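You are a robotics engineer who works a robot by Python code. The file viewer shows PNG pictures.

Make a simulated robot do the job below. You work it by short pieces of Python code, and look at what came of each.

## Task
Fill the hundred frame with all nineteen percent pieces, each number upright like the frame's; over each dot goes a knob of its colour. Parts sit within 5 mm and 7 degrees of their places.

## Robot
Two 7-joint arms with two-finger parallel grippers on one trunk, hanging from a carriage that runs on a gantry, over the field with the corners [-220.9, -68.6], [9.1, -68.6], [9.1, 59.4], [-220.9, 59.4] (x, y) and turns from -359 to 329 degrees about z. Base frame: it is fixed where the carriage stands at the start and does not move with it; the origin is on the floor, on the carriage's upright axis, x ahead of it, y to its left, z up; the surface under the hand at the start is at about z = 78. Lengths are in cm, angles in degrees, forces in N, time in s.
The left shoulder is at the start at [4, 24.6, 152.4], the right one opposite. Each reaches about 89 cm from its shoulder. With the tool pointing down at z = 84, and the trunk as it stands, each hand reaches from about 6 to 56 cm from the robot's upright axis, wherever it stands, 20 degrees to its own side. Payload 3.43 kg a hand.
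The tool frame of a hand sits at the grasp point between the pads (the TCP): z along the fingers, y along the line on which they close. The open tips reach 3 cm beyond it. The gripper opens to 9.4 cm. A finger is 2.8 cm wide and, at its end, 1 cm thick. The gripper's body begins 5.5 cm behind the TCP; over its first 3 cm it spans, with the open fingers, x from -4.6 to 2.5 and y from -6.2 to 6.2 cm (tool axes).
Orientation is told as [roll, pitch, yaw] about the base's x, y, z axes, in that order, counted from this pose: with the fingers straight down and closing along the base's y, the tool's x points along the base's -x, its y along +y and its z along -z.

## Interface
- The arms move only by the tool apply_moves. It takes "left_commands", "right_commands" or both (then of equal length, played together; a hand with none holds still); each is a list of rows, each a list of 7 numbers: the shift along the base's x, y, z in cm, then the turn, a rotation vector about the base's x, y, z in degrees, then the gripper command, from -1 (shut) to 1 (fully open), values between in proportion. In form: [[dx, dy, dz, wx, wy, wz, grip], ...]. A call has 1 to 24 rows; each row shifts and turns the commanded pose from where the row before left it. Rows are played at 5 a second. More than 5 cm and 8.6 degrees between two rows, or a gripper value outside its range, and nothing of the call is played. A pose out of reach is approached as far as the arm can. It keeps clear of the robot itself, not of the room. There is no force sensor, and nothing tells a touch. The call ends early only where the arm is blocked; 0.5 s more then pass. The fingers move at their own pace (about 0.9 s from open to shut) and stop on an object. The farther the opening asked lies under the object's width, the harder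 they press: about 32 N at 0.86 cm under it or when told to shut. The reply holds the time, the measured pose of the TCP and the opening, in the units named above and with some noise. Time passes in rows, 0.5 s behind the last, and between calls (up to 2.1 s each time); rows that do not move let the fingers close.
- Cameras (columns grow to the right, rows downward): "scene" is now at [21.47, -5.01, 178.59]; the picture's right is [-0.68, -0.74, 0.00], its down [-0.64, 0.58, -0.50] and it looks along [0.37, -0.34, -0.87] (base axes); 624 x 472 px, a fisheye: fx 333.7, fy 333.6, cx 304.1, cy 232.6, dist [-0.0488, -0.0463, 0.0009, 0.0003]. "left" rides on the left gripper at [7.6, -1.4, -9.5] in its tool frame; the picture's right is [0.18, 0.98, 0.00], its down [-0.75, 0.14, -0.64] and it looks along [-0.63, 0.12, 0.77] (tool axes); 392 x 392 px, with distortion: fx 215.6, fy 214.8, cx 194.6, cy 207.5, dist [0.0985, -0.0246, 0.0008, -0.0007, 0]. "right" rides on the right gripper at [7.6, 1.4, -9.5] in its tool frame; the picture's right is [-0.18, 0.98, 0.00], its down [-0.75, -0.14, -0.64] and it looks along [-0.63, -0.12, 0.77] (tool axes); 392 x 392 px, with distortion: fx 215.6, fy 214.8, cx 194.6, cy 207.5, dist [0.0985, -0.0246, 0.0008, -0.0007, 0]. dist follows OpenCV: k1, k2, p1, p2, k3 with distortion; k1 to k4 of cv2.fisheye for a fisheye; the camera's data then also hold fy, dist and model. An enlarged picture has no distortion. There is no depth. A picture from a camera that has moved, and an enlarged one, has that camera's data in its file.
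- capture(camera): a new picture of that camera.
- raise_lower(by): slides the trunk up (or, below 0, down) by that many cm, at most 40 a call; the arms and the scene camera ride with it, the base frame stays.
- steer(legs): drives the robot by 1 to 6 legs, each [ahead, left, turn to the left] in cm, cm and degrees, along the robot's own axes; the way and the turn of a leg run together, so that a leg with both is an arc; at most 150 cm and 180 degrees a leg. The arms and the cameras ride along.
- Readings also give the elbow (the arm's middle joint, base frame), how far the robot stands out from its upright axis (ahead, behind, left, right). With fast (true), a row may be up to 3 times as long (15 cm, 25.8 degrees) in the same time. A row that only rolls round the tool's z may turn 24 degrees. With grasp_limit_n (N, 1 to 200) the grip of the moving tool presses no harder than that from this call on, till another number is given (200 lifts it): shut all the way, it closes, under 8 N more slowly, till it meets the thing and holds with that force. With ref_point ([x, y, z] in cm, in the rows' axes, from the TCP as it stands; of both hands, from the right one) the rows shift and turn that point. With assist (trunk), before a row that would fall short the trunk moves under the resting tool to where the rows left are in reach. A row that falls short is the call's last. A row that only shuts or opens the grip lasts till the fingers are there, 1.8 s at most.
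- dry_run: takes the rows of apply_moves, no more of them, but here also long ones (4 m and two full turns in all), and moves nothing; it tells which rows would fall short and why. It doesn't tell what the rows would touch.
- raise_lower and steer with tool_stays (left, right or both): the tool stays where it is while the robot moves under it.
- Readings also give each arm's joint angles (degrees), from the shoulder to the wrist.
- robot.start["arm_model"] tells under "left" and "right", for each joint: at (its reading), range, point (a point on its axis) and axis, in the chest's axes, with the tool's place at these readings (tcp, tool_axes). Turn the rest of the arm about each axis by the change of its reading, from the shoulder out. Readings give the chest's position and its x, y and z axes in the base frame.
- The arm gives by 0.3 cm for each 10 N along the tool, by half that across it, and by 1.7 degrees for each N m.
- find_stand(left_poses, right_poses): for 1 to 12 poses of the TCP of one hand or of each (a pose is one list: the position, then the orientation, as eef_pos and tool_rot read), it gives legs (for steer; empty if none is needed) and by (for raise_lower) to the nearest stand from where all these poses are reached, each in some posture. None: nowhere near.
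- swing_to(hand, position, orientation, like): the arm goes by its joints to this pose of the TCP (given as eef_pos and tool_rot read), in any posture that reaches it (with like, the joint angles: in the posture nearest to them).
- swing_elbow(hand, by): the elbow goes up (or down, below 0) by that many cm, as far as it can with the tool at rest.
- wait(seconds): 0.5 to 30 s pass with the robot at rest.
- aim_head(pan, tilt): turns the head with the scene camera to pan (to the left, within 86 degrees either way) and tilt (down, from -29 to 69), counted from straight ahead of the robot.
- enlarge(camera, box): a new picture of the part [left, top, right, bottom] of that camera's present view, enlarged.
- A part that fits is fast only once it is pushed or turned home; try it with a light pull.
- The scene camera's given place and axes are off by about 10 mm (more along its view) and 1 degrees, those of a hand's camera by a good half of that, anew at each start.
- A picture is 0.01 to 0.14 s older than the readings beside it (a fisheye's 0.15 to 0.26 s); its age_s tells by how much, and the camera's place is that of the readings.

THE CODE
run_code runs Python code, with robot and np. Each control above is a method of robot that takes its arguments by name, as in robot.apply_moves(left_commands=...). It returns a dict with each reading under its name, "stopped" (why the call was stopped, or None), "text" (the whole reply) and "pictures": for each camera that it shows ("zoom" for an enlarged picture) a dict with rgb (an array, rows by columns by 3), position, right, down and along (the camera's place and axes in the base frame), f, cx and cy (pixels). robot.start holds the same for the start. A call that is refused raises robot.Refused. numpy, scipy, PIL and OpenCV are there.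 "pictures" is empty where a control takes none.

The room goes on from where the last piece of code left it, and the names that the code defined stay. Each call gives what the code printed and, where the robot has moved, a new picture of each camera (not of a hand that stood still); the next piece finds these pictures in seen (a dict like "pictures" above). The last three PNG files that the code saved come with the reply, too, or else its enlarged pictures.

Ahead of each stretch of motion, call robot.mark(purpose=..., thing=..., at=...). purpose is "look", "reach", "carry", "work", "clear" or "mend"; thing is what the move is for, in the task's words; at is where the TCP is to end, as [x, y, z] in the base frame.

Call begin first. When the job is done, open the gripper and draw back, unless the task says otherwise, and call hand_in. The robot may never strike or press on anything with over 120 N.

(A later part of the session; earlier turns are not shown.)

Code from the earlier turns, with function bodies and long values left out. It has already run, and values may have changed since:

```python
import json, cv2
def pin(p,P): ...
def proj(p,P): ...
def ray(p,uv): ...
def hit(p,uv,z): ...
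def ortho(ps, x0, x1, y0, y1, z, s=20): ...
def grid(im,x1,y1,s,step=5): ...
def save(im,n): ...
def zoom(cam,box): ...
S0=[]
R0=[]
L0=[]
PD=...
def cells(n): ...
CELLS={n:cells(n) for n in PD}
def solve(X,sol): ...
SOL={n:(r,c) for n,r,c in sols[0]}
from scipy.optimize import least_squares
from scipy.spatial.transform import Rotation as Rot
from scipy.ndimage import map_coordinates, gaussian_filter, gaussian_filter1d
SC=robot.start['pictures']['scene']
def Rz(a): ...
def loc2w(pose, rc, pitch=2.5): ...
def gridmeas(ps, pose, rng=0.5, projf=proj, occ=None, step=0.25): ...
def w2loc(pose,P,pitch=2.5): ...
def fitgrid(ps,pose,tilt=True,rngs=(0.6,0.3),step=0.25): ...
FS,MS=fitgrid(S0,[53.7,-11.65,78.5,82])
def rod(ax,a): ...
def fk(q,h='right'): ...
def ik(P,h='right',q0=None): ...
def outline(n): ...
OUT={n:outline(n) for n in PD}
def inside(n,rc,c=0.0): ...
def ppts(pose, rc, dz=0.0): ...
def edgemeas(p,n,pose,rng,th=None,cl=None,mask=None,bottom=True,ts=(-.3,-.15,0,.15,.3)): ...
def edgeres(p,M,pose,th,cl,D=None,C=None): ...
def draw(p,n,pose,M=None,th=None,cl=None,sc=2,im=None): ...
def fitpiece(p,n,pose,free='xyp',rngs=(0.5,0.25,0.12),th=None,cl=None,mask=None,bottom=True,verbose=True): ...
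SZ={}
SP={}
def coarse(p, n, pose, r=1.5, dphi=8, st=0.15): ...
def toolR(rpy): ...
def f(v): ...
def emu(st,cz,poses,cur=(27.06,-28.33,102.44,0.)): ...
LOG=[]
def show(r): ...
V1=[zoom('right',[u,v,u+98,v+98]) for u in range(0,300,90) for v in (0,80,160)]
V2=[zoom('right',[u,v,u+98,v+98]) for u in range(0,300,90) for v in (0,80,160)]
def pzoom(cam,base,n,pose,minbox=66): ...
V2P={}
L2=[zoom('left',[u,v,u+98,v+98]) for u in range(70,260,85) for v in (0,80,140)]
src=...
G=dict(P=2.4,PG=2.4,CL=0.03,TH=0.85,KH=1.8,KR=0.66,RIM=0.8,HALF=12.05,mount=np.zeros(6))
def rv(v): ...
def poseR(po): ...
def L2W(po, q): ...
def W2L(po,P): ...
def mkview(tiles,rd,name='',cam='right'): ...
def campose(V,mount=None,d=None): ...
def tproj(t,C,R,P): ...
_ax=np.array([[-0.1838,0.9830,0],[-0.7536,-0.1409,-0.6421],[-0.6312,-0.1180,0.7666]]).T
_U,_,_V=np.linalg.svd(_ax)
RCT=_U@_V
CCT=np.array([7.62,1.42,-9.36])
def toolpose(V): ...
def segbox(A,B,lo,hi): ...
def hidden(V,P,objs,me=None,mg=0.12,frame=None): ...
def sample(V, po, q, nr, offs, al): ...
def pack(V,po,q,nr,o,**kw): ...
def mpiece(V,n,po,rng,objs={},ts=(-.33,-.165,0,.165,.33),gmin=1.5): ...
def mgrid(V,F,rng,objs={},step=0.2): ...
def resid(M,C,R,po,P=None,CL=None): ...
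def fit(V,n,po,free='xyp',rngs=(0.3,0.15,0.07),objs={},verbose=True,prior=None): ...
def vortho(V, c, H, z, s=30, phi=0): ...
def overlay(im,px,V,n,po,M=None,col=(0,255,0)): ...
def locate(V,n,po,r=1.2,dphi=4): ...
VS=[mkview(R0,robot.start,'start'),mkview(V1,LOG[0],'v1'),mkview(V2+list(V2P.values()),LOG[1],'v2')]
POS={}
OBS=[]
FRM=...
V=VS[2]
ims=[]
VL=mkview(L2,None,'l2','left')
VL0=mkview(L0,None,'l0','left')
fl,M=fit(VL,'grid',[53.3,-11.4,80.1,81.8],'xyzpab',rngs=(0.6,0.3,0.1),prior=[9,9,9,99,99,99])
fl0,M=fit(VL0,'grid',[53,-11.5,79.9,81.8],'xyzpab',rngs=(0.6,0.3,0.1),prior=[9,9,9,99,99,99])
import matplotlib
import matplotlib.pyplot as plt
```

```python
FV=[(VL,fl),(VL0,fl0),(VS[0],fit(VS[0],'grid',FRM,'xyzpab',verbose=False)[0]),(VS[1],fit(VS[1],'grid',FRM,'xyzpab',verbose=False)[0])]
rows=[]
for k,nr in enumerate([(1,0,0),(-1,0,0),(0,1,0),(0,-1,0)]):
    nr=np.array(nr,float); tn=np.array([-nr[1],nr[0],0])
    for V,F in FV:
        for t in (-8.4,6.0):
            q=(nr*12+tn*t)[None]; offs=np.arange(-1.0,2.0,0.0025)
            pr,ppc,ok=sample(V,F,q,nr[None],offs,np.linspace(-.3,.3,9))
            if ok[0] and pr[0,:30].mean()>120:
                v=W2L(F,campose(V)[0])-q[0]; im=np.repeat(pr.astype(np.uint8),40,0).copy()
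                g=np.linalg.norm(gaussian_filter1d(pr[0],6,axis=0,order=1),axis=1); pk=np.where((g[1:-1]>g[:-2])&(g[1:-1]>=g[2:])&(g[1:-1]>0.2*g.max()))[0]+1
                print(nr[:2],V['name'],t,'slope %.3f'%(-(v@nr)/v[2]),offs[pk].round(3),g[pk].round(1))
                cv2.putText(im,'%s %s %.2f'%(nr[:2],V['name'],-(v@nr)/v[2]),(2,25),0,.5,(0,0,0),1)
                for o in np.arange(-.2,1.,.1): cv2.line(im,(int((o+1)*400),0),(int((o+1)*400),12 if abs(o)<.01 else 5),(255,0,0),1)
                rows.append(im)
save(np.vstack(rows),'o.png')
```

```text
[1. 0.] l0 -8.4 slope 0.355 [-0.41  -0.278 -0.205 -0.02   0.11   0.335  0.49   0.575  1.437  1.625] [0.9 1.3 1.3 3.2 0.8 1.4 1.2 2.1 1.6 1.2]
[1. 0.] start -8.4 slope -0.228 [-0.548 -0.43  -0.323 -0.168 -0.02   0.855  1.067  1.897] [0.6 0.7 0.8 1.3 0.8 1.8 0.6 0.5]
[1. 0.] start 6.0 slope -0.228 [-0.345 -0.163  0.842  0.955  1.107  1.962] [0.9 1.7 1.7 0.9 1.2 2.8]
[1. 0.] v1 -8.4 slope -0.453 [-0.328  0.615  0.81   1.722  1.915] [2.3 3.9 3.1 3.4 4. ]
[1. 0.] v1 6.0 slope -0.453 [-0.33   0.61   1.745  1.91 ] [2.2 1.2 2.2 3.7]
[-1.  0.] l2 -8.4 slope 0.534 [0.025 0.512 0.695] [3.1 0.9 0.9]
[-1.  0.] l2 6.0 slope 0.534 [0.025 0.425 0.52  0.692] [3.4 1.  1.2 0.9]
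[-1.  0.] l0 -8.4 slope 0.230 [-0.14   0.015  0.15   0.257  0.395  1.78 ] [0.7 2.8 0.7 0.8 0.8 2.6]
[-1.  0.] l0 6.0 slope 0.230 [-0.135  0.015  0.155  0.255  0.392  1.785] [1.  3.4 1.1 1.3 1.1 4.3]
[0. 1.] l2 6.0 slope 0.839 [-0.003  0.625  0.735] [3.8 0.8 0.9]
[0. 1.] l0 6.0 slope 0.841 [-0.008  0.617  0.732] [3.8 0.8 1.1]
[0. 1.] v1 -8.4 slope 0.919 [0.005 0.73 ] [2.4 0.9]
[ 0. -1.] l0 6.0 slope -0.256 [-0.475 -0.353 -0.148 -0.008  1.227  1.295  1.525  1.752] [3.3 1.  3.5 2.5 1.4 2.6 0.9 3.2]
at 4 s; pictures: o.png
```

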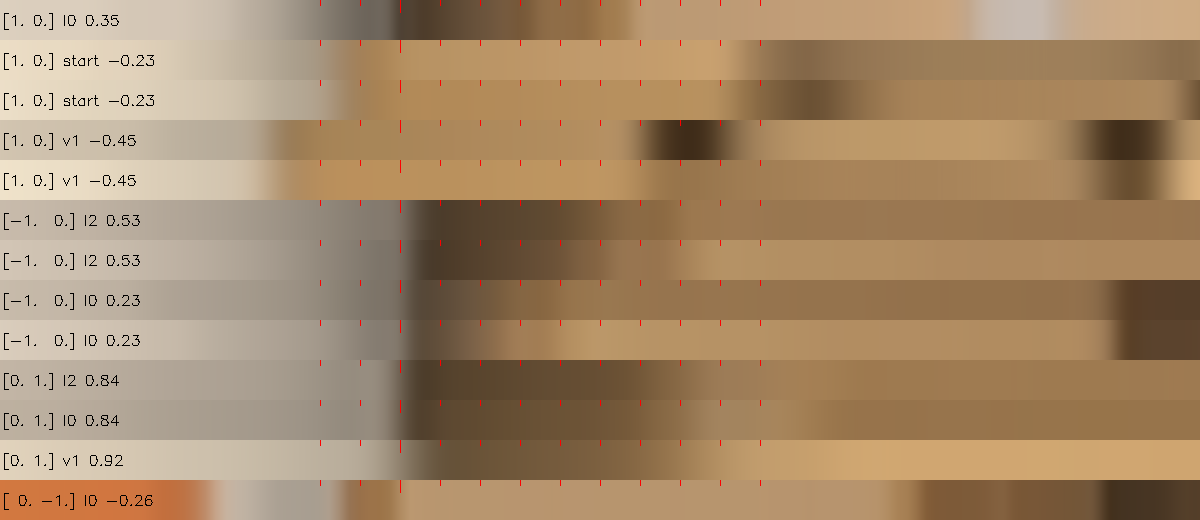

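```python
G.update(CL=0.032,TH=0.85,KH=1.8,RIM=0.9,HALF=12.0)
G['mount'][:3]=VS[0]['R0'].T@np.array([-0.25,0.10,0.06])
VSC=mkview(S0+list(SZ.values()),None,'scene0','scene')
ONT=['orange6','pink6','red5','purple6']
OBS=[]; VS=VS[:3]+[VSC]
for k,(V,ns) in enumerate(zip(VS,[['orange5','red4','green5','green6','blue6','blue4'],['orange5','red4','green5','teal6','blue4','teal4','orange6'],['orange5','red4','green5','teal6'],list(SP)])):
    for n in ns:
        if k==3:
            C=V['C0']; po=np.r_[C+(SP[n][:3]-C)*0.96,SP[n][3]]
        else: po=locate(V,n,np.r_[POS[n][:2],78.9 if n in ONT else 79.2,POS[n][3]],dphi=1)
        po,M=fit(V,n,po,'xyp' if k<3 else 'xyzp',rngs=(0.25,0.12),verbose=False)
        if M is not None and np.mean(abs(M['r'])<0.025)>0.6 and len(M['r'])>15: OBS.append((k,M)); POS[n]=po
        else: print('drop',k,n)
    if k!=2:
        po,M=fit(V,'grid',FRM if k<3 else np.r_[V['C0']+(FS[:3]-V['C0'])*.96,FS[3]],'xyzp',rngs=(0.6,0.2,0.1)); OBS.append((k,M))
def bundle(VS,OBS,POS,FRM,verbose=True):
    ns=sorted({M['obj'] for k,M in OBS if M['obj']!='grid'}); nv=len(VS)
    m0=VS[0]['R0'].T@np.array([-0.25,0.10,0.06])
    x0=np.r_[G['mount'],FRM[:4],79.2,78.9,np.concatenate([V['d'] for V in VS]),np.concatenate([POS[n][[0,1,3]] for n in ns])]
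    sd=np.concatenate([[.06]*3+[.08]*3 if V['cam']=='right' else [1.5]*6 for V in VS])
    def un(x):
        P={n:np.array([x[12+6*nv+3*i],x[13+6*nv+3*i],x[11] if n in ONT else x[10],x[14+6*nv+3*i]]) for i,n in enumerate(ns)}; P['grid']=x[6:10]; return P
    def f(x):
        P=un(x); cp=[campose(V,x[:6] if V['cam']=='right' else np.zeros(6),x[12+6*k:18+6*k]) for k,V in enumerate(VS)]
        r=[resid(M,*cp[k],P[M['obj']])/(0.02 if VS[k]['cam']=='right' else 0.03) for k,M in OBS]
        r=np.concatenate(r); r=np.sign(r)*np.sqrt(np.log1p(r*r))
        return np.r_[r,x[12:12+6*nv]/sd,(x[:3]-m0)/0.12,x[3:6]/0.5]
    s=least_squares(f,x0); x=s.x; P=un(x)
    G['mount']=x[:6].copy()
    for k,V in enumerate(VS): V['d']=x[12+6*k:18+6*k].copy()
    if verbose:
        print('mount t(tool)',(RCT@x[:3]).round(3),'rot',x[3:6].round(3),'frame',x[6:10].round(3),'tops',x[10:12].round(3),'rms',np.sqrt(np.mean(s.fun**2)).round(3))
        for V in VS: print(V['name'],V['d'].round(3))
    return P
P=bundle(VS,OBS,POS,FRM)
for n in P:
    if n!='grid': POS[n]=np.r_[P[n],0,0]; print(n,P[n].round(2))
FRM=np.r_[P['grid'],0,0]
```

```text
grid     n= 79 [ 53.266 -11.675  79.233  82.417   0.      0.   ] med 0.0011 inl 1.00 sd [0.02  0.005 0.02  0.028]
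grid     n= 91 [ 53.224 -11.71   79.403  82.442   0.      0.   ] med 0.0030 inl 1.00 sd [0.008 0.011 0.017 0.024]
grid     n=250 [ 52.51  -11.38   81.203  82.379   0.      0.   ] med 0.0090 inl 0.94 sd [0.015 0.006 0.04  0.017]
mount t(tool) [ 0.261  0.083 -0.071] rot [ 0.095 -0.148  0.116] frame [ 53.255 -11.809  79.271  82.215] tops [79.196 78.714] rms 0.637
start [-0.03   0.005  0.069  0.011 -0.043 -0.014]
v1 [ 0.017  0.015 -0.047 -0.038  0.035 -0.007]
v2 [ 0.012 -0.02  -0.02   0.019  0.008  0.017]
scene0 [ 1.051 -0.444 -1.666  0.068  0.196 -0.16 ]
blue4 [ 36.89 -58.56  79.2  -58.33]
blue5 [ 43.52 -80.99  79.2  -82.19]
blue6 [ 26.57 -51.01  79.2   89.66]
green5 [ 35.21 -47.47  79.2   -0.3 ]
green6 [ 25.44 -37.71  79.2   -0.27]
orange5 [ 43.86 -38.99  79.2   89.75]
orange6 [  68.26  -39.35   78.71 -154.7 ]
pink5 [ 33.8  -83.63  79.2    0.07]
pink6 [  68.2   -58.22   78.71 -103.94]
purple5 [ 27.65 -83.62  79.2  -90.5 ]
purple6 [ 65.33 -85.84  78.71 155.98]
red4 [ 35.25 -37.75  79.2   -0.23]
red5 [  68.41  -67.29   78.71 -123.27]
red6 [ 26.53 -63.08  79.2  -90.29]
teal4 [ 51.99 -68.76  79.2  -15.79]
teal5 [ 27.68 -71.55  79.2    0.05]
teal6 [ 43.8  -49.89  79.2   -0.24]
yellow5 [  52.81  -78.83   79.2  -117.1 ]
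yellow6 [ 35.48 -69.1   79.2   -3.73]
at 4 s; pictures: none, as the robot has not moved
```

```python
src2=r'''
def gv(op): return float(np.clip(-1+2*op/9.4,-1,1))
def ease(n,k=3):
    v=np.minimum(np.minimum(np.arange(1,n+1),np.arange(n,0,-1))/(k+.0),1.); return np.cumsum(v)/v.sum()
def arc(a,b,ztop,pre=1,post=2,via=None,vmax=4.6,wmax=8.4,nz=(3,4)):
    # flowing path a->b (x,y,z,yaw): rises first, sinks last
    a=np.array(a,float); b=np.array(b,float)
    for n in range(3,60):
        s=np.r_[np.zeros(pre),ease(n,2.5),np.ones(post)]; N=len(s)
        W=a+(b-a)*s[:,None]
        if via is not None: W[:,:2]+=(4*s*(1-s))[:,None]*(np.array(via)-(a[:2]+b[:2])/2)
        up=np.r_[ease(nz[0],1.5),np.ones(N)][:N]; dn=np.r_[np.zeros(N),ease(nz[1],2)][-N:]
        W[:,2]=a[2]+(ztop-a[2])*up+(b[2]-ztop)*dn
        d=np.diff(np.vstack([a,W]),axis=0)
        if np.linalg.norm(d[:,:3],axis=1).max()<=vmax and abs(d[:,3]).max()<=wmax: return W
def torows(W,grips,a=None):
    d=np.diff(np.vstack([CMD if a is None else a,W]),axis=0); g=np.broadcast_to(grips,(len(d),))
    return [[float(x[0]),float(x[1]),float(x[2]),0.,0.,float(x[3]),float(k)] for x,k in zip(d,g)]
def play(W,grips,left=None,**kw):
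    global CMD,RD
    W=np.atleast_2d(np.array(W,float)); rows=torows(W,grips)
    for i in range(0,len(rows),24):
        if left is not None: kw['left_commands']=left[i:i+24]
        RD=robot.apply_moves(right_commands=rows[i:i+24],**kw); show(RD)
        CMD=W[min(i+24,len(rows))-1].copy()
        e=np.r_[np.array(RD['right_eef_pos'])-CMD[:3],(RD['right_tool_rot'][2]-CMD[3]+180)%360-180]
        print('   cmd',CMD.round(2),'err',e.round(2))
        if RD['stopped'] or abs(e[:3]).max()>0.7 or abs(e[3])>2: print(RD['text']); raise RuntimeError('move did not end as planned')
    return RD
def check(W,grip=0,a=None):
    W=np.array(W,float); k=int(np.ceil(len(W)/24)); W=W[::-1][::k][::-1]
    return robot.dry_run(right_commands=torows(W,grip,a)).get('right hand would fall short','ok')
def look(name,boxes=None):
    boxes=boxes or [[u,v,u+112,v+112] for u in (0,94,187,280) for v in (0,80,160)]
    return mkview([zoom('right',b) for b in boxes],RD,name)
def target(n,F=None):
    F=FRM if F is None else F
    return np.r_[L2W(F,np.r_[(np.array(SOL[n])-4.5)*G['P'],G['TH']]),F[3],0,0]
'''
open('mov.py','w').write(src2); exec(src2)
CMD=np.array([39.9,-36.08,90.46,9.4])
n='purple5'; psi=-60
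W=arc(CMD,[*POS[n][:2],85.8,psi],89.5,pre=0,post=1)
Ld=Rz(9.4)@np.array([-18,30,-9.]); s=np.diff(np.r_[0,ease(len(W),3)])
L=[[float(Ld[0]*k),float(Ld[1]*k),float(Ld[2]*k),0,0,float(30*k),1] for k in s]
g=1+(gv(3.2)-1)*ease(len(W))
print(len(W),robot.dry_run(right_commands=torows(W,g),left_commands=L)['text'])
t=target(n); 
W2=np.vstack([W[-1],[*POS[n][:2],82.5,psi],arc([*POS[n][:2],82.5,psi],[t[0],t[1],84.8,psi+172.7],88,via=(42,-45))[::2]])
print(check(W2))
```

```text
14 every row is in reach
row 12, 13, 14, 15 (row 12: the arm would meet the other arm; short by 1.1 cm and 2.0 degrees; the last pose is in reach with the trunk moved by -40.0 cm; with assist the robot looks for a place from which the rows are in reach)
at 4 s; pictures: scene
```

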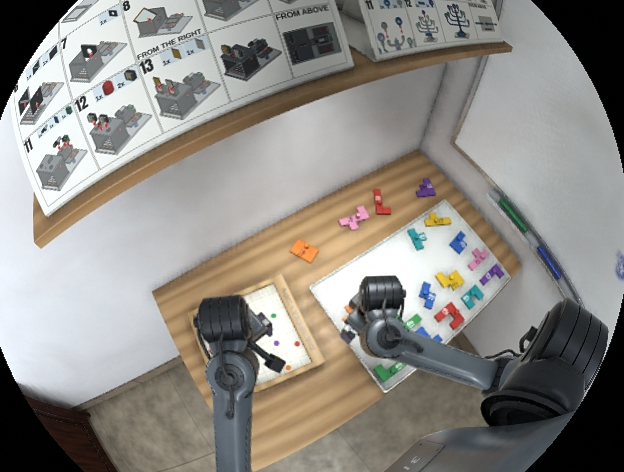

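```python
SC1=seen['scene']
za=zoom('scene',[470,170,574,274])
# start view of the same corner from the stored tiles
t=[p for p in S0 if (lambda u:20<u[0]<600 and 20<u[1]<600)(proj(p,hit(SC,np.array([960,368])/2.2,90)))]
print(len(t)); zb=t[0]
save(np.hstack([za['rgb'],zb['rgb']]),'o.png')
```

```text
1
at 4 s; pictures: o.png
```

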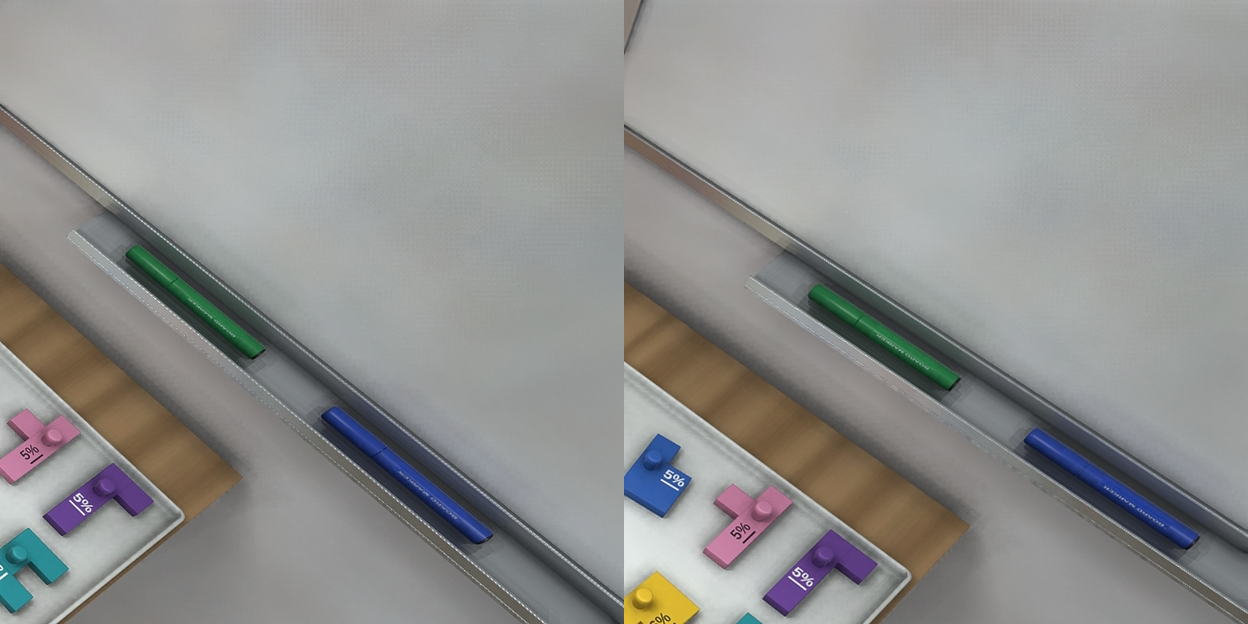

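```python
d=VSC['d']
def cray(p,uv): return p['position']+d[:3], rv(d[3:])@ray(p,np.array(uv,float))
def tri(*rs):
    A=sum(np.eye(3)-np.outer(v,v)/(v@v) for c,v in rs); b=sum((np.eye(3)-np.outer(v,v)/(v@v))@c for c,v in rs); return np.linalg.solve(A,b)
for a_,b_ in [((74,229),(750-624,276)),((130,250),(813-624,288)),((328,412),(1030-624,435)),((243,477),(970-624,524)),((184,518),(911-624,574))]:
    print(tri(cray(za,a_),cray(zb,b_)).round(1))
```

```text
[ 46.8 -92.5  92.6]
[ 42.5 -95.4  92.2]
[ 22.3 -95.2  92.2]
[ 20.8 -97.6  78.1]
[ 21.6 -87.4  80.2]
at 4 s; pictures: none, as the robot has not moved
```

```python
n='purple5'; psi=-75
W=arc(CMD,[*POS[n][:2],85.8,psi],89.5,pre=0,post=1)
s=np.diff(np.r_[0,ease(len(W),3)])
L=[[float(Ld[0]*k),float(Ld[1]*k),float(Ld[2]*k),0,0,float(30*k),1] for k in s]
g=1+(gv(3.2)-1)*ease(len(W))
t=robot.dry_run(right_commands=torows(W,g),left_commands=L)['text']; print(t)
assert 'every row' in t
robot.mark(purpose='reach',thing='purple 5% piece',at=[float(POS[n][0]),float(POS[n][1]),82.5])
play(W,g,left=L)
V=look('pre_'+n)
po,M=fit(V,n,locate(V,n,POS[n],dphi=2),'xyzp',rngs=(0.25,0.12),objs={k:POS[k] for k in POS if k!=n})
im,px=vortho(V,po,10,po[2],40,0); overlay(im,px,V,n,po,M); save(im,'o.png')
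print(toolpose(V)[0],POS[n])
```

```text
every row is in reach
None t 7.2 R [27.5, -83.65, 85.63] [-0.1, -0.1, -74.9] open 3.71 q [9.4, 22.6, 82.8, 62.3, 57.5, -82.1, -56.2] el [24.27, -51.14, 110.68] chest [8.61, -12.51, 140.37]
   cmd [ 27.65 -83.62  85.8  -75.  ] err [-0.15 -0.03 -0.17  0.1 ]
purple5  n= 47 [ 27.688 -83.845  79.245 -90.335   0.      0.   ] med 0.0011 inl 1.00 sd [0.003 0.009 0.016 0.058]
[ 27.58968318 -83.69763097  85.71736717] [ 27.65163415 -83.61606269  79.19551328 -90.50183654   0.           0.        ]
at 7 s; pictures: scene, right, left, o.png
```

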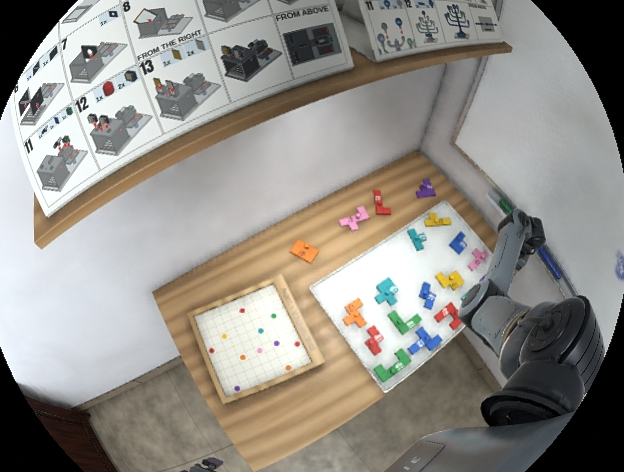

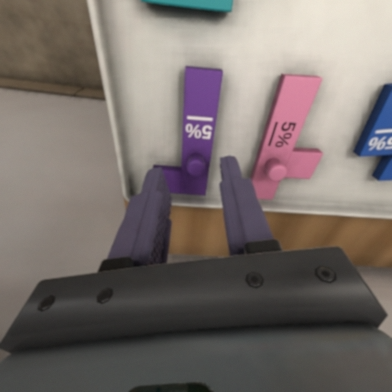

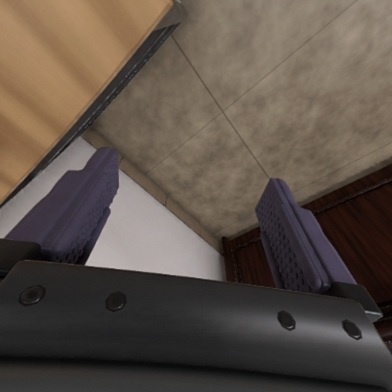

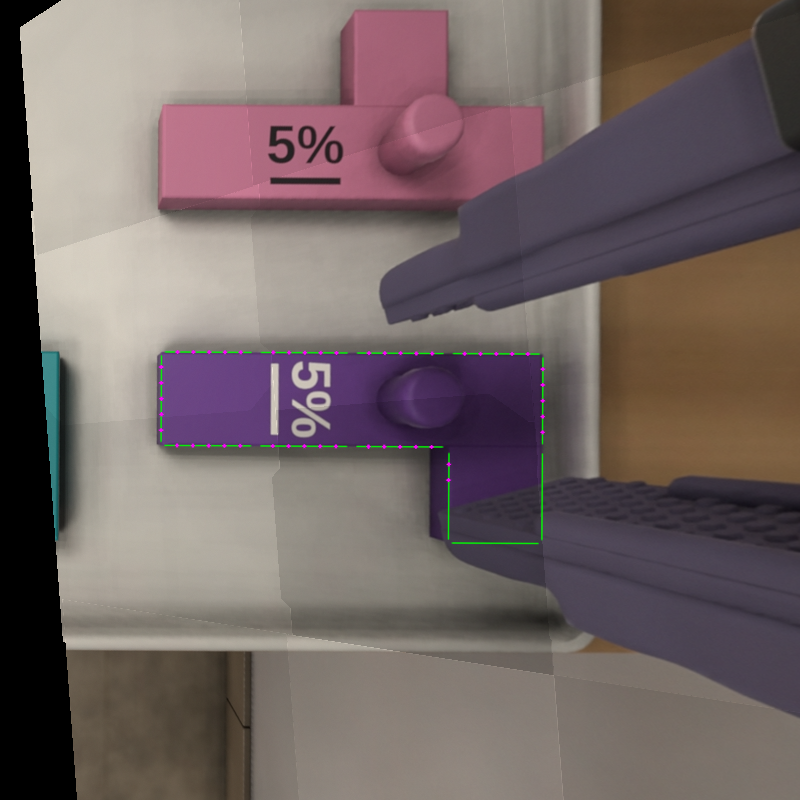

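```python
def addview(V,ns,grid=False,objs=None):
    VS.append(V); k=len(VS)-1
    for m in ns:
        p_,M_=fit(V,m,POS[m],'xyp',rngs=(0.45,0.25,0.12),objs={j:POS[j] for j in POS if j!=m},verbose=False)
        if M_ is not None and np.mean(abs(M_['r'])<0.025)>0.7 and len(M_['r'])>15: OBS.append((k,M_)); print(m,(p_-POS[m]).round(2),len(M_['r']))
addview(V,['purple5','pink5'])
PRE={n:(V,po)}
T,_=toolpose(V)
goal=CMD+np.r_[po[:2]-T[:2],po[2]+3.3-T[2],0]; print(goal)
f=np.array([.3,.7,1.])[:,None]; W=CMD+(goal-CMD)*f; W[0,:2]=CMD[:2]+(goal[:2]-CMD[:2])*.7; W[1,:2]=goal[:2]
W=np.vstack([W,goal]); play(W,[gv(3.2)]*3+[-1])
V=look('grip_'+n)
po2,M=fit(V,n,po,'xyzp',rngs=(0.3,0.2,0.12))
po3,M=fit(V,n,po2,'xyzpab',rngs=(0.12,))
T,Rt=toolpose(V); print('in hand',(Rt.T@(po2[:3]-T)).round(3))
im,px=vortho(V,po,8,po[2],50,0); overlay(im,px,V,n,po3,M); save(im,'o.png')
```

```text
purple5 [ 0.04 -0.25  0.    0.19  0.    0.  ] 47
pink5 [ 0.11  0.09  0.   -0.32  0.    0.  ] 39
[ 27.7495134  -83.76375045  82.6279629  -75.        ]
None t 9.1 R [27.69, -83.77, 82.55] [-0.1, -0.1, -74.9] open 1.2 q [13.1, 23.9, 88.8, 56.0, 52.6, -73.9, -56.1] el [25.97, -51.38, 111.58] chest [8.52, -12.66, 140.35]
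   cmd [ 27.75 -83.76  82.63 -75.  ] err [-0.06 -0.01 -0.08  0.1 ]
purple5  n= 23 [ 27.612 -83.756  79.178 -90.29    0.      0.   ] med 0.0005 inl 0.96 sd [0.011 0.01  0.04  0.162]
purple5  n= 23 [ 27.611 -83.717  79.175 -90.304   0.015  -0.292] med 0.0003 inl 1.00 sd [0.011 0.015 0.128 0.166 1.752 3.128]
in hand [-0.082 -0.088  3.406]
at 9 s; pictures: scene, right, o.png
```

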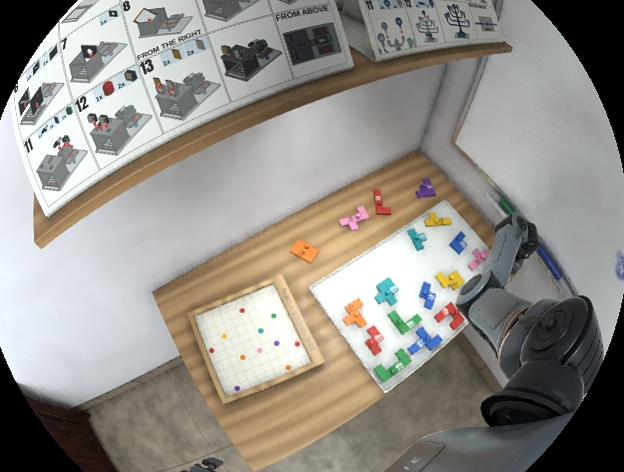

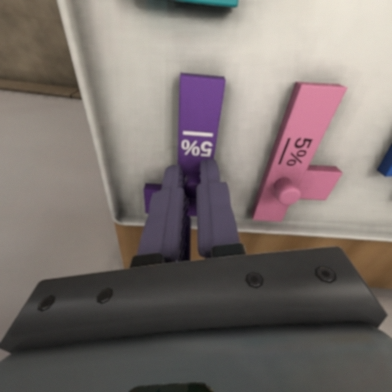

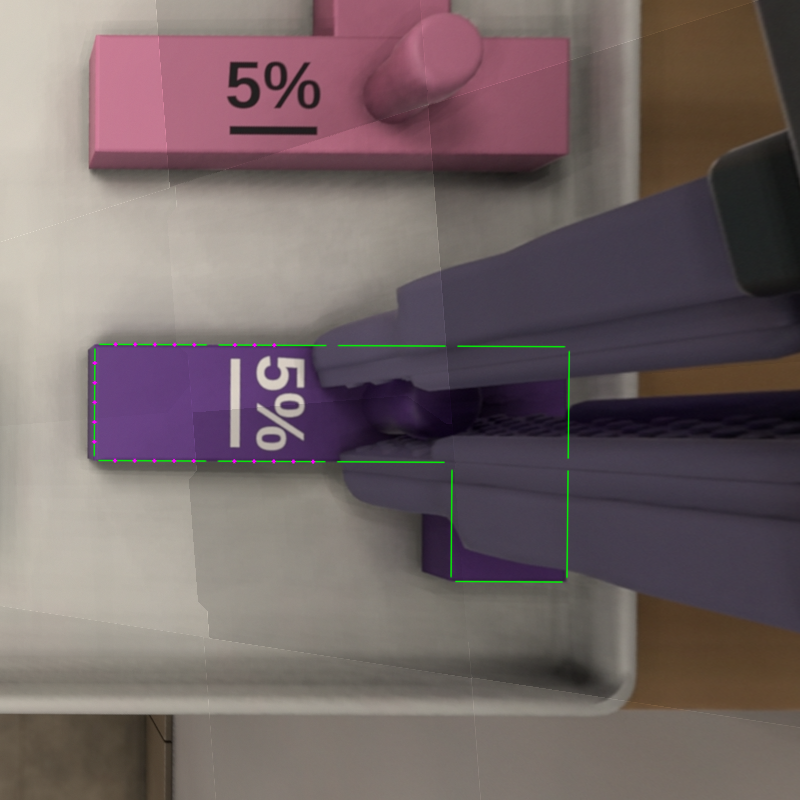

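```python
def tcp_for(t,po,T,psi,dphi):
    # TCP (x,y,z,yaw) that brings the held piece from pose po (TCP at T) to t
    return np.r_[t[:3]-Rz(dphi)@(po[:3]-T),psi+dphi]
HELD={n:dict(V=V,po=po2,T=T,Rt=Rt)}
t=target(n); dphi=(t[3]-po2[3]); print(t,dphi)
th=t.copy(); th[2]+=G['RIM']+0.4
goal=tcp_for(th,po2,T,CMD[3],dphi); goal[:3]+=CMD[:3]-T; print(goal)
W=arc(CMD,goal,88,pre=1,post=2,via=(39,-45),wmax=8.5); print(len(W),check(W))
print(np.diff(np.vstack([CMD,W]),axis=0).round(1))
```

```text
[43.6923693  -2.0235828  80.12131176 82.21532696  0.          0.        ] 172.50574040225695
[43.69232882 -2.23076813 84.87141373 97.5057404 ]
25 ok
[[ 0.   0.   1.5  0. ]
 [ 0.6  1.4  2.3  3.4]
 [ 1.1  2.9  1.5  6.8]
 [ 1.3  3.7  0.   8.5]
 [ 1.3  3.7  0.   8.5]
 [ 1.2  3.7  0.   8.5]
 [ 1.1  3.8  0.   8.5]
 [ 1.1  3.8  0.   8.5]
 [ 1.   3.9  0.   8.5]
 [ 0.9  3.9  0.   8.5]
 [ 0.9  3.9  0.   8.5]
 [ 0.8  4.   0.   8.5]
 [ 0.7  4.   0.   8.5]
 [ 0.7  4.1  0.   8.5]
 [ 0.6  4.1  0.   8.5]
 [ 0.6  4.1  0.   8.5]
 [ 0.5  4.2  0.   8.5]
 [ 0.4  4.2  0.   8.5]
 [ 0.4  4.2  0.   8.5]
 [ 0.3  4.3  0.   8.5]
 [ 0.2  4.3  0.   8.5]
 [ 0.2  3.5 -0.5  6.8]
 [ 0.1  1.8 -1.   3.4]
 [ 0.   0.  -1.   0. ]
 [ 0.   0.  -0.5  0. ]]
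at 9 s; pictures: scene
```

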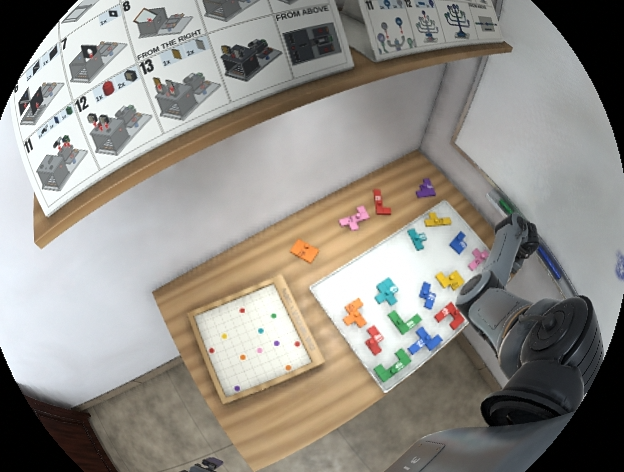

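```python
robot.mark(purpose='carry',thing='purple 5% piece',at=[float(goal[0]),float(goal[1]),83.55])
WMAX=10.5
try:
    W=arc(CMD,goal,88,pre=1,post=2,via=(39,-45),wmax=WMAX,vmax=4.85); print(len(W)); play(W,-1)
except robot.Refused as e:
    print('refused',e); WMAX=8.5
    W=arc(CMD,goal,88,pre=1,post=1,via=(39,-45),wmax=WMAX,vmax=4.85); print(len(W)); play(W,-1)
V=look('hov_'+n)
T1,Rt1=toolpose(V); H=HELD[n]
pp=np.r_[T1+Rt1@H['Rt'].T@(H['po'][:3]-H['T']),H['po'][3]+dphi,0,0]; print('pred',pp)
ph,M=fit(V,n,pp,'xyzp',rngs=(0.3,0.2,0.12))
F,MF=fit(V,'grid',FRM,'xyzpab',rngs=(0.6,0.2,0.1),objs={n:ph})
F2,_=fit(V,'grid',FRM,'xyzp',rngs=(0.6,0.2,0.1),objs={n:ph})
im,px=vortho(V,ph,9,ph[2],50,F[3]); overlay(im,px,V,n,ph,M); overlay(im,px,V,'grid',F,MF); save(im,'o.png')
print('in hand',(Rt1.T@(ph[:3]-T1)).round(3)); print('off',W2L(target(n,F),ph[:3]).round(3),ph[3]-F[3])
```

```text
23
refused row 4 steps farther than a row can; nothing moved
24
None t 14.4 R [43.78, -2.13, 84.75] [0.0, 0.1, 97.5] open 1.19 q [5.6, -6.1, -45.3, 80.9, 22.1, -89.3, -64.5] el [20.87, -29.39, 107.49] chest [8.52, -12.59, 140.35]
   cmd [43.69 -2.23 84.87 97.51] err [ 0.09  0.1  -0.12 -0.01]
pred [43.81220681 -2.0319247  81.47494424 82.21532696  0.          0.        ]
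purple5  n= 23 [43.775 -2.099 81.974 82.082  0.     0.   ] med 0.0005 inl 1.00 sd [0.011 0.009 0.038 0.162]
grid     n=122 [ 53.051 -11.556  79.295  82.117  -0.018  -0.026] med 0.0005 inl 1.00 sd [0.006 0.003 0.015 0.027 0.087 0.067]
grid     n=122 [ 53.051 -11.556  79.293  82.121   0.      0.   ] med 0.0006 inl 1.00 sd [0.005 0.003 0.006 0.022]
in hand [-0.02  -0.042  2.907]
off [0.305 0.315 1.837] -0.034594290473961564
at 14 s; pictures: scene, right, o.png
```

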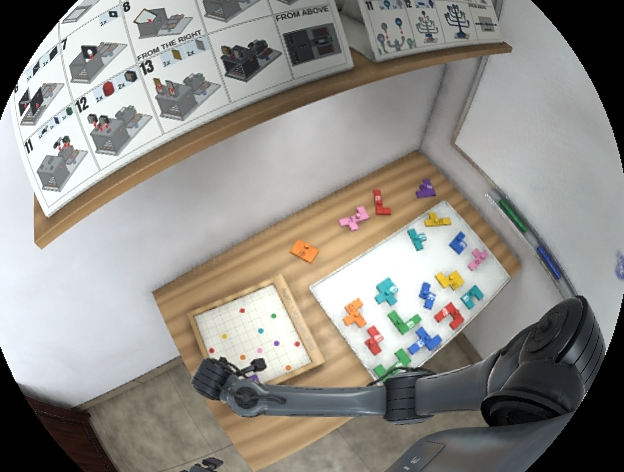

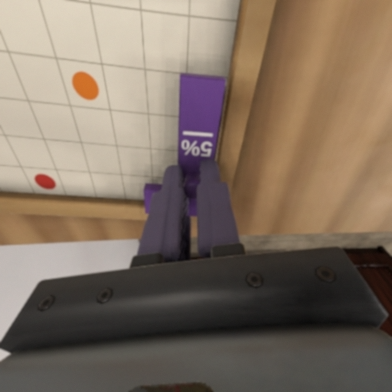

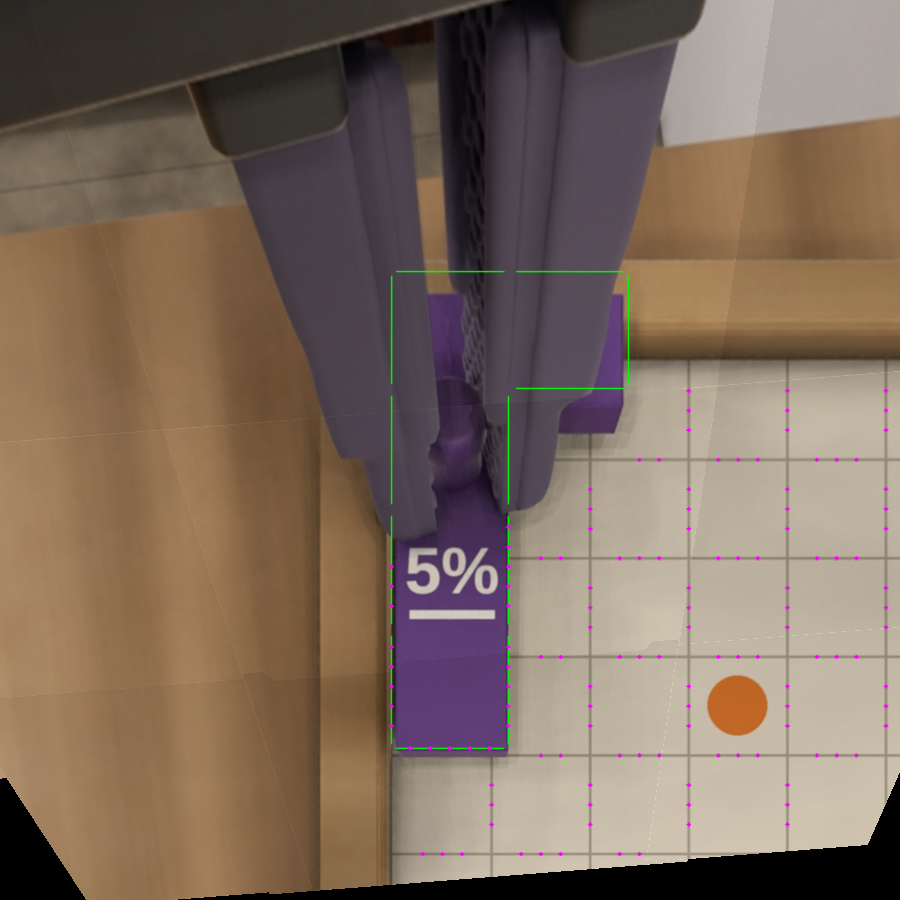

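```python
src3=r'''
def mpiece(V,n,po,rng,objs={},ts=(-.36,-.18,0,.18,.36),gmin=1.2,free_sides=True):
    E=OUT[n]; qc=np.array([np.r_[m+tn*t,0] for m,nr,tn in E for t in ts]); nr=np.array([np.r_[nr,0] for m,nr,tn in E for t in ts])
    q=qc*G['P']-nr*G['CL']; C,R=campose(V); v=W2L(po,C)-q; face=(v*nr).sum(1)/v[:,2]
    ob=dict(objs); ob[n]=po
    ok=~hidden(V,L2W(po,q),ob,me=n,mg=0.05+rng*.5)
    ok&=~((face>-0.01)&(face*G['TH']<max(0.12,rng*0.9)))
    if not ok.any(): return None
    qc,q,nr,face=qc[ok],q[ok],nr[ok],face[ok]
    st=0.005; offs=np.arange(-rng-0.04,rng+0.04+1e-6,st); prof,ppc,ok=sample(V,po,q,nr,offs,np.linspace(-.15,.15,9))
    o=np.zeros(len(q))
    for j in np.where(ok)[0]:
        sg=max(0.8/ppc[j]/st,2.); g=np.linalg.norm(gaussian_filter1d(prof[j],sg,axis=0,order=1,mode='nearest'),axis=1)/st/min(ppc[j],60)
        pk=np.where((g[1:-1]>g[:-2])&(g[1:-1]>=g[2:]))[0]+1; pk=pk[abs(offs[pk])<=rng]
        if len(pk)==0 or g[pk].max()<gmin: ok[j]=False; continue
        if rng>0.1: i=pk[np.argmax(g[pk]*(1-.5*(offs[pk]/rng)**2))]
        else: i=pk[g[pk]>max(gmin,0.5*g[pk].max())*0.999][0]
        o[j]=offs[i]+st*.5*(g[i-1]-g[i+1])/(g[i-1]-2*g[i]+g[i+1]-1e-9)
    if not ok.any(): return None
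    return pack(V,po,q[ok],nr[ok],o[ok],qc=qc[ok],face=face[ok],obj=n)
'''
exec(src3)
VS.append(V); OBS.append((len(VS)-1,MF))
import inspect
def bundle(VS,OBS,POS,FRM,verbose=True):
    ns=sorted({M['obj'] for k,M in OBS if M['obj']!='grid'}); nv=len(VS)
    x0=np.r_[G['mount'],FRM[:4],79.2,78.9,np.concatenate([V['d'] for V in VS]),np.concatenate([POS[n][[0,1,3]] for n in ns])]
    sd=np.concatenate([[.06]*3+[.06]*3 if V['cam']=='right' else [1.5]*6 for V in VS])
    def un(x):
        P={n:np.array([x[12+6*nv+3*i],x[13+6*nv+3*i],x[11] if n in ONT else x[10],x[14+6*nv+3*i]]) for i,n in enumerate(ns)}; P['grid']=x[6:10]; return P
    def f(x):
        P=un(x); cp=[campose(V,x[:6] if V['cam']=='right' else np.zeros(6),x[12+6*k:18+6*k]) for k,V in enumerate(VS)]
        r=[resid(M,*cp[k],P[M['obj']])/(0.015 if VS[k]['cam']=='right' else 0.03) for k,M in OBS]
        r=np.concatenate(r); r=np.sign(r)*np.sqrt(np.log1p(r*r))
        return np.r_[r,x[12:12+6*nv]/sd,(RCT@x[:3]-[0,0,-0.07])/[.5,.5,.05],x[3:6]/0.5]
    s=least_squares(f,x0); x=s.x; P=un(x)
    G['mount']=x[:6].copy()
    for k,V in enumerate(VS): V['d']=x[12+6*k:18+6*k].copy()
    if verbose:
        print('mount t(tool)',(RCT@x[:3]).round(3),'rot',x[3:6].round(3),'frame',x[6:10].round(3),'tops',x[10:12].round(3),'rms',np.sqrt(np.mean(s.fun**2)).round(3))
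        for V in VS: print(V['name'],V['d'].round(3))
    return P
P=bundle(VS,OBS,POS,FRM)
for m in P:
    if m!='grid': POS[m]=np.r_[P[m],0,0]
FRM=np.r_[P['grid'],0,0]
Vg=H['V']
pg,Mg=fit(Vg,n,POS[n],'xyp',rngs=(0.3,0.15,0.07)); pg,Mg=fit(Vg,n,pg,'xyzp',rngs=(0.07,))
pk,Mk=fit(Vg,'pink5',POS['pink5'],'xyzp',rngs=(0.3,0.15,0.07))
Tg,Rg=toolpose(Vg); print('in hand',(Rg.T@(pg[:3]-Tg)).round(3))
a_=Vg['tiles'][4]['rgb']; b_=V['tiles'][4]['rgb']; c_=Vg['tiles'][7]['rgb']; d_=V['tiles'][7]['rgb']
save(cv2.resize(np.vstack([np.hstack([a_,c_]),np.hstack([b_,d_])]),None,fx=1.5,fy=1.5),'o.png')
```

```text
mount t(tool) [ 0.342  0.154 -0.072] rot [ 0.097  0.038 -0.1  ] frame [ 53.05  -11.6    79.282  82.486] tops [79.213 78.741] rms 0.678
start [-0.08  -0.021  0.095  0.004 -0.029 -0.02 ]
v1 [ 0.017  0.061 -0.03  -0.042  0.033 -0.014]
v2 [ 0.01   0.026 -0.003  0.013  0.003  0.015]
scene0 [ 0.858 -0.357 -1.634  0.055  0.222  0.109]
pre_purple5 [ 0.003 -0.054 -0.05  -0.012 -0.021 -0.048]
hov_purple5 [ 0.05  -0.012 -0.009 -0.008  0.001  0.069]
purple5  n= 24 [ 27.698 -83.473  79.213 -90.006   0.      0.   ] med 0.0026 inl 0.71 sd [0.014 0.007 0.196]
purple5  n= 24 [ 27.737 -83.515  78.934 -89.971   0.      0.   ] med 0.0013 inl 0.88 sd [0.014 0.01  0.048 0.198]
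pink5    n= 56 [ 33.92  -83.599  79.163   0.03    0.      0.   ] med 0.0059 inl 0.80 sd [0.016 0.015 0.03  0.078]
in hand [0.118 0.095 3.65 ]
at 14 s; pictures: o.png
```

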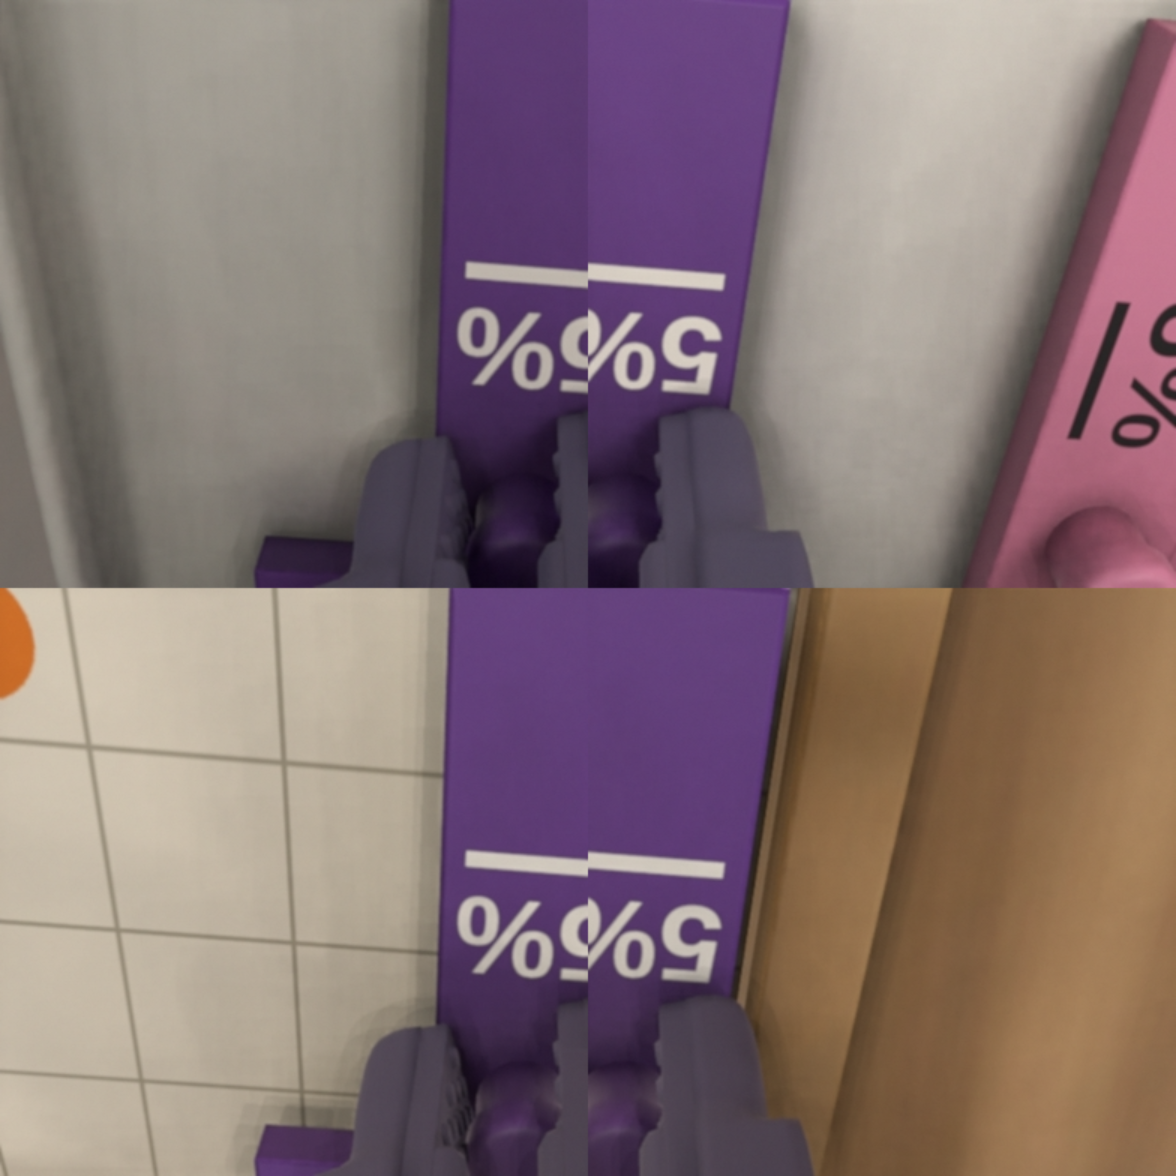

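```python
V['tiles']+= [zoom('right',[u,v,u+66,v+66]) for u,v in ((170,60),(170,115),(135,165),(180,165))]
T1,Rt1=toolpose(V)
pg,Mg=fit(Vg,n,POS[n],'xyp',rngs=(0.3,0.15,0.12))
pp=np.r_[T1+Rt1@Rg.T@(pg[:3]-Tg),pg[3]+np.degrees(np.arctan2((Rt1@Rg.T)[1,0],(Rt1@Rg.T)[0,0])),0,0]; print(pp)
im,px=vortho(V,L2W(pp,[1.2,1,0]),5.5,pp[2],130,pp[3]); overlay(im,px,V,n,pp,None); save(im,'o.png')
```

```text
purple5  n= 24 [ 27.7   -83.473  79.213 -90.004   0.      0.   ] med 0.0025 inl 1.00 sd [0.011 0.007 0.156]
[43.7282407  -2.31445713 81.50071575 82.37747914  0.          0.        ]
at 14 s; pictures: o.png
```

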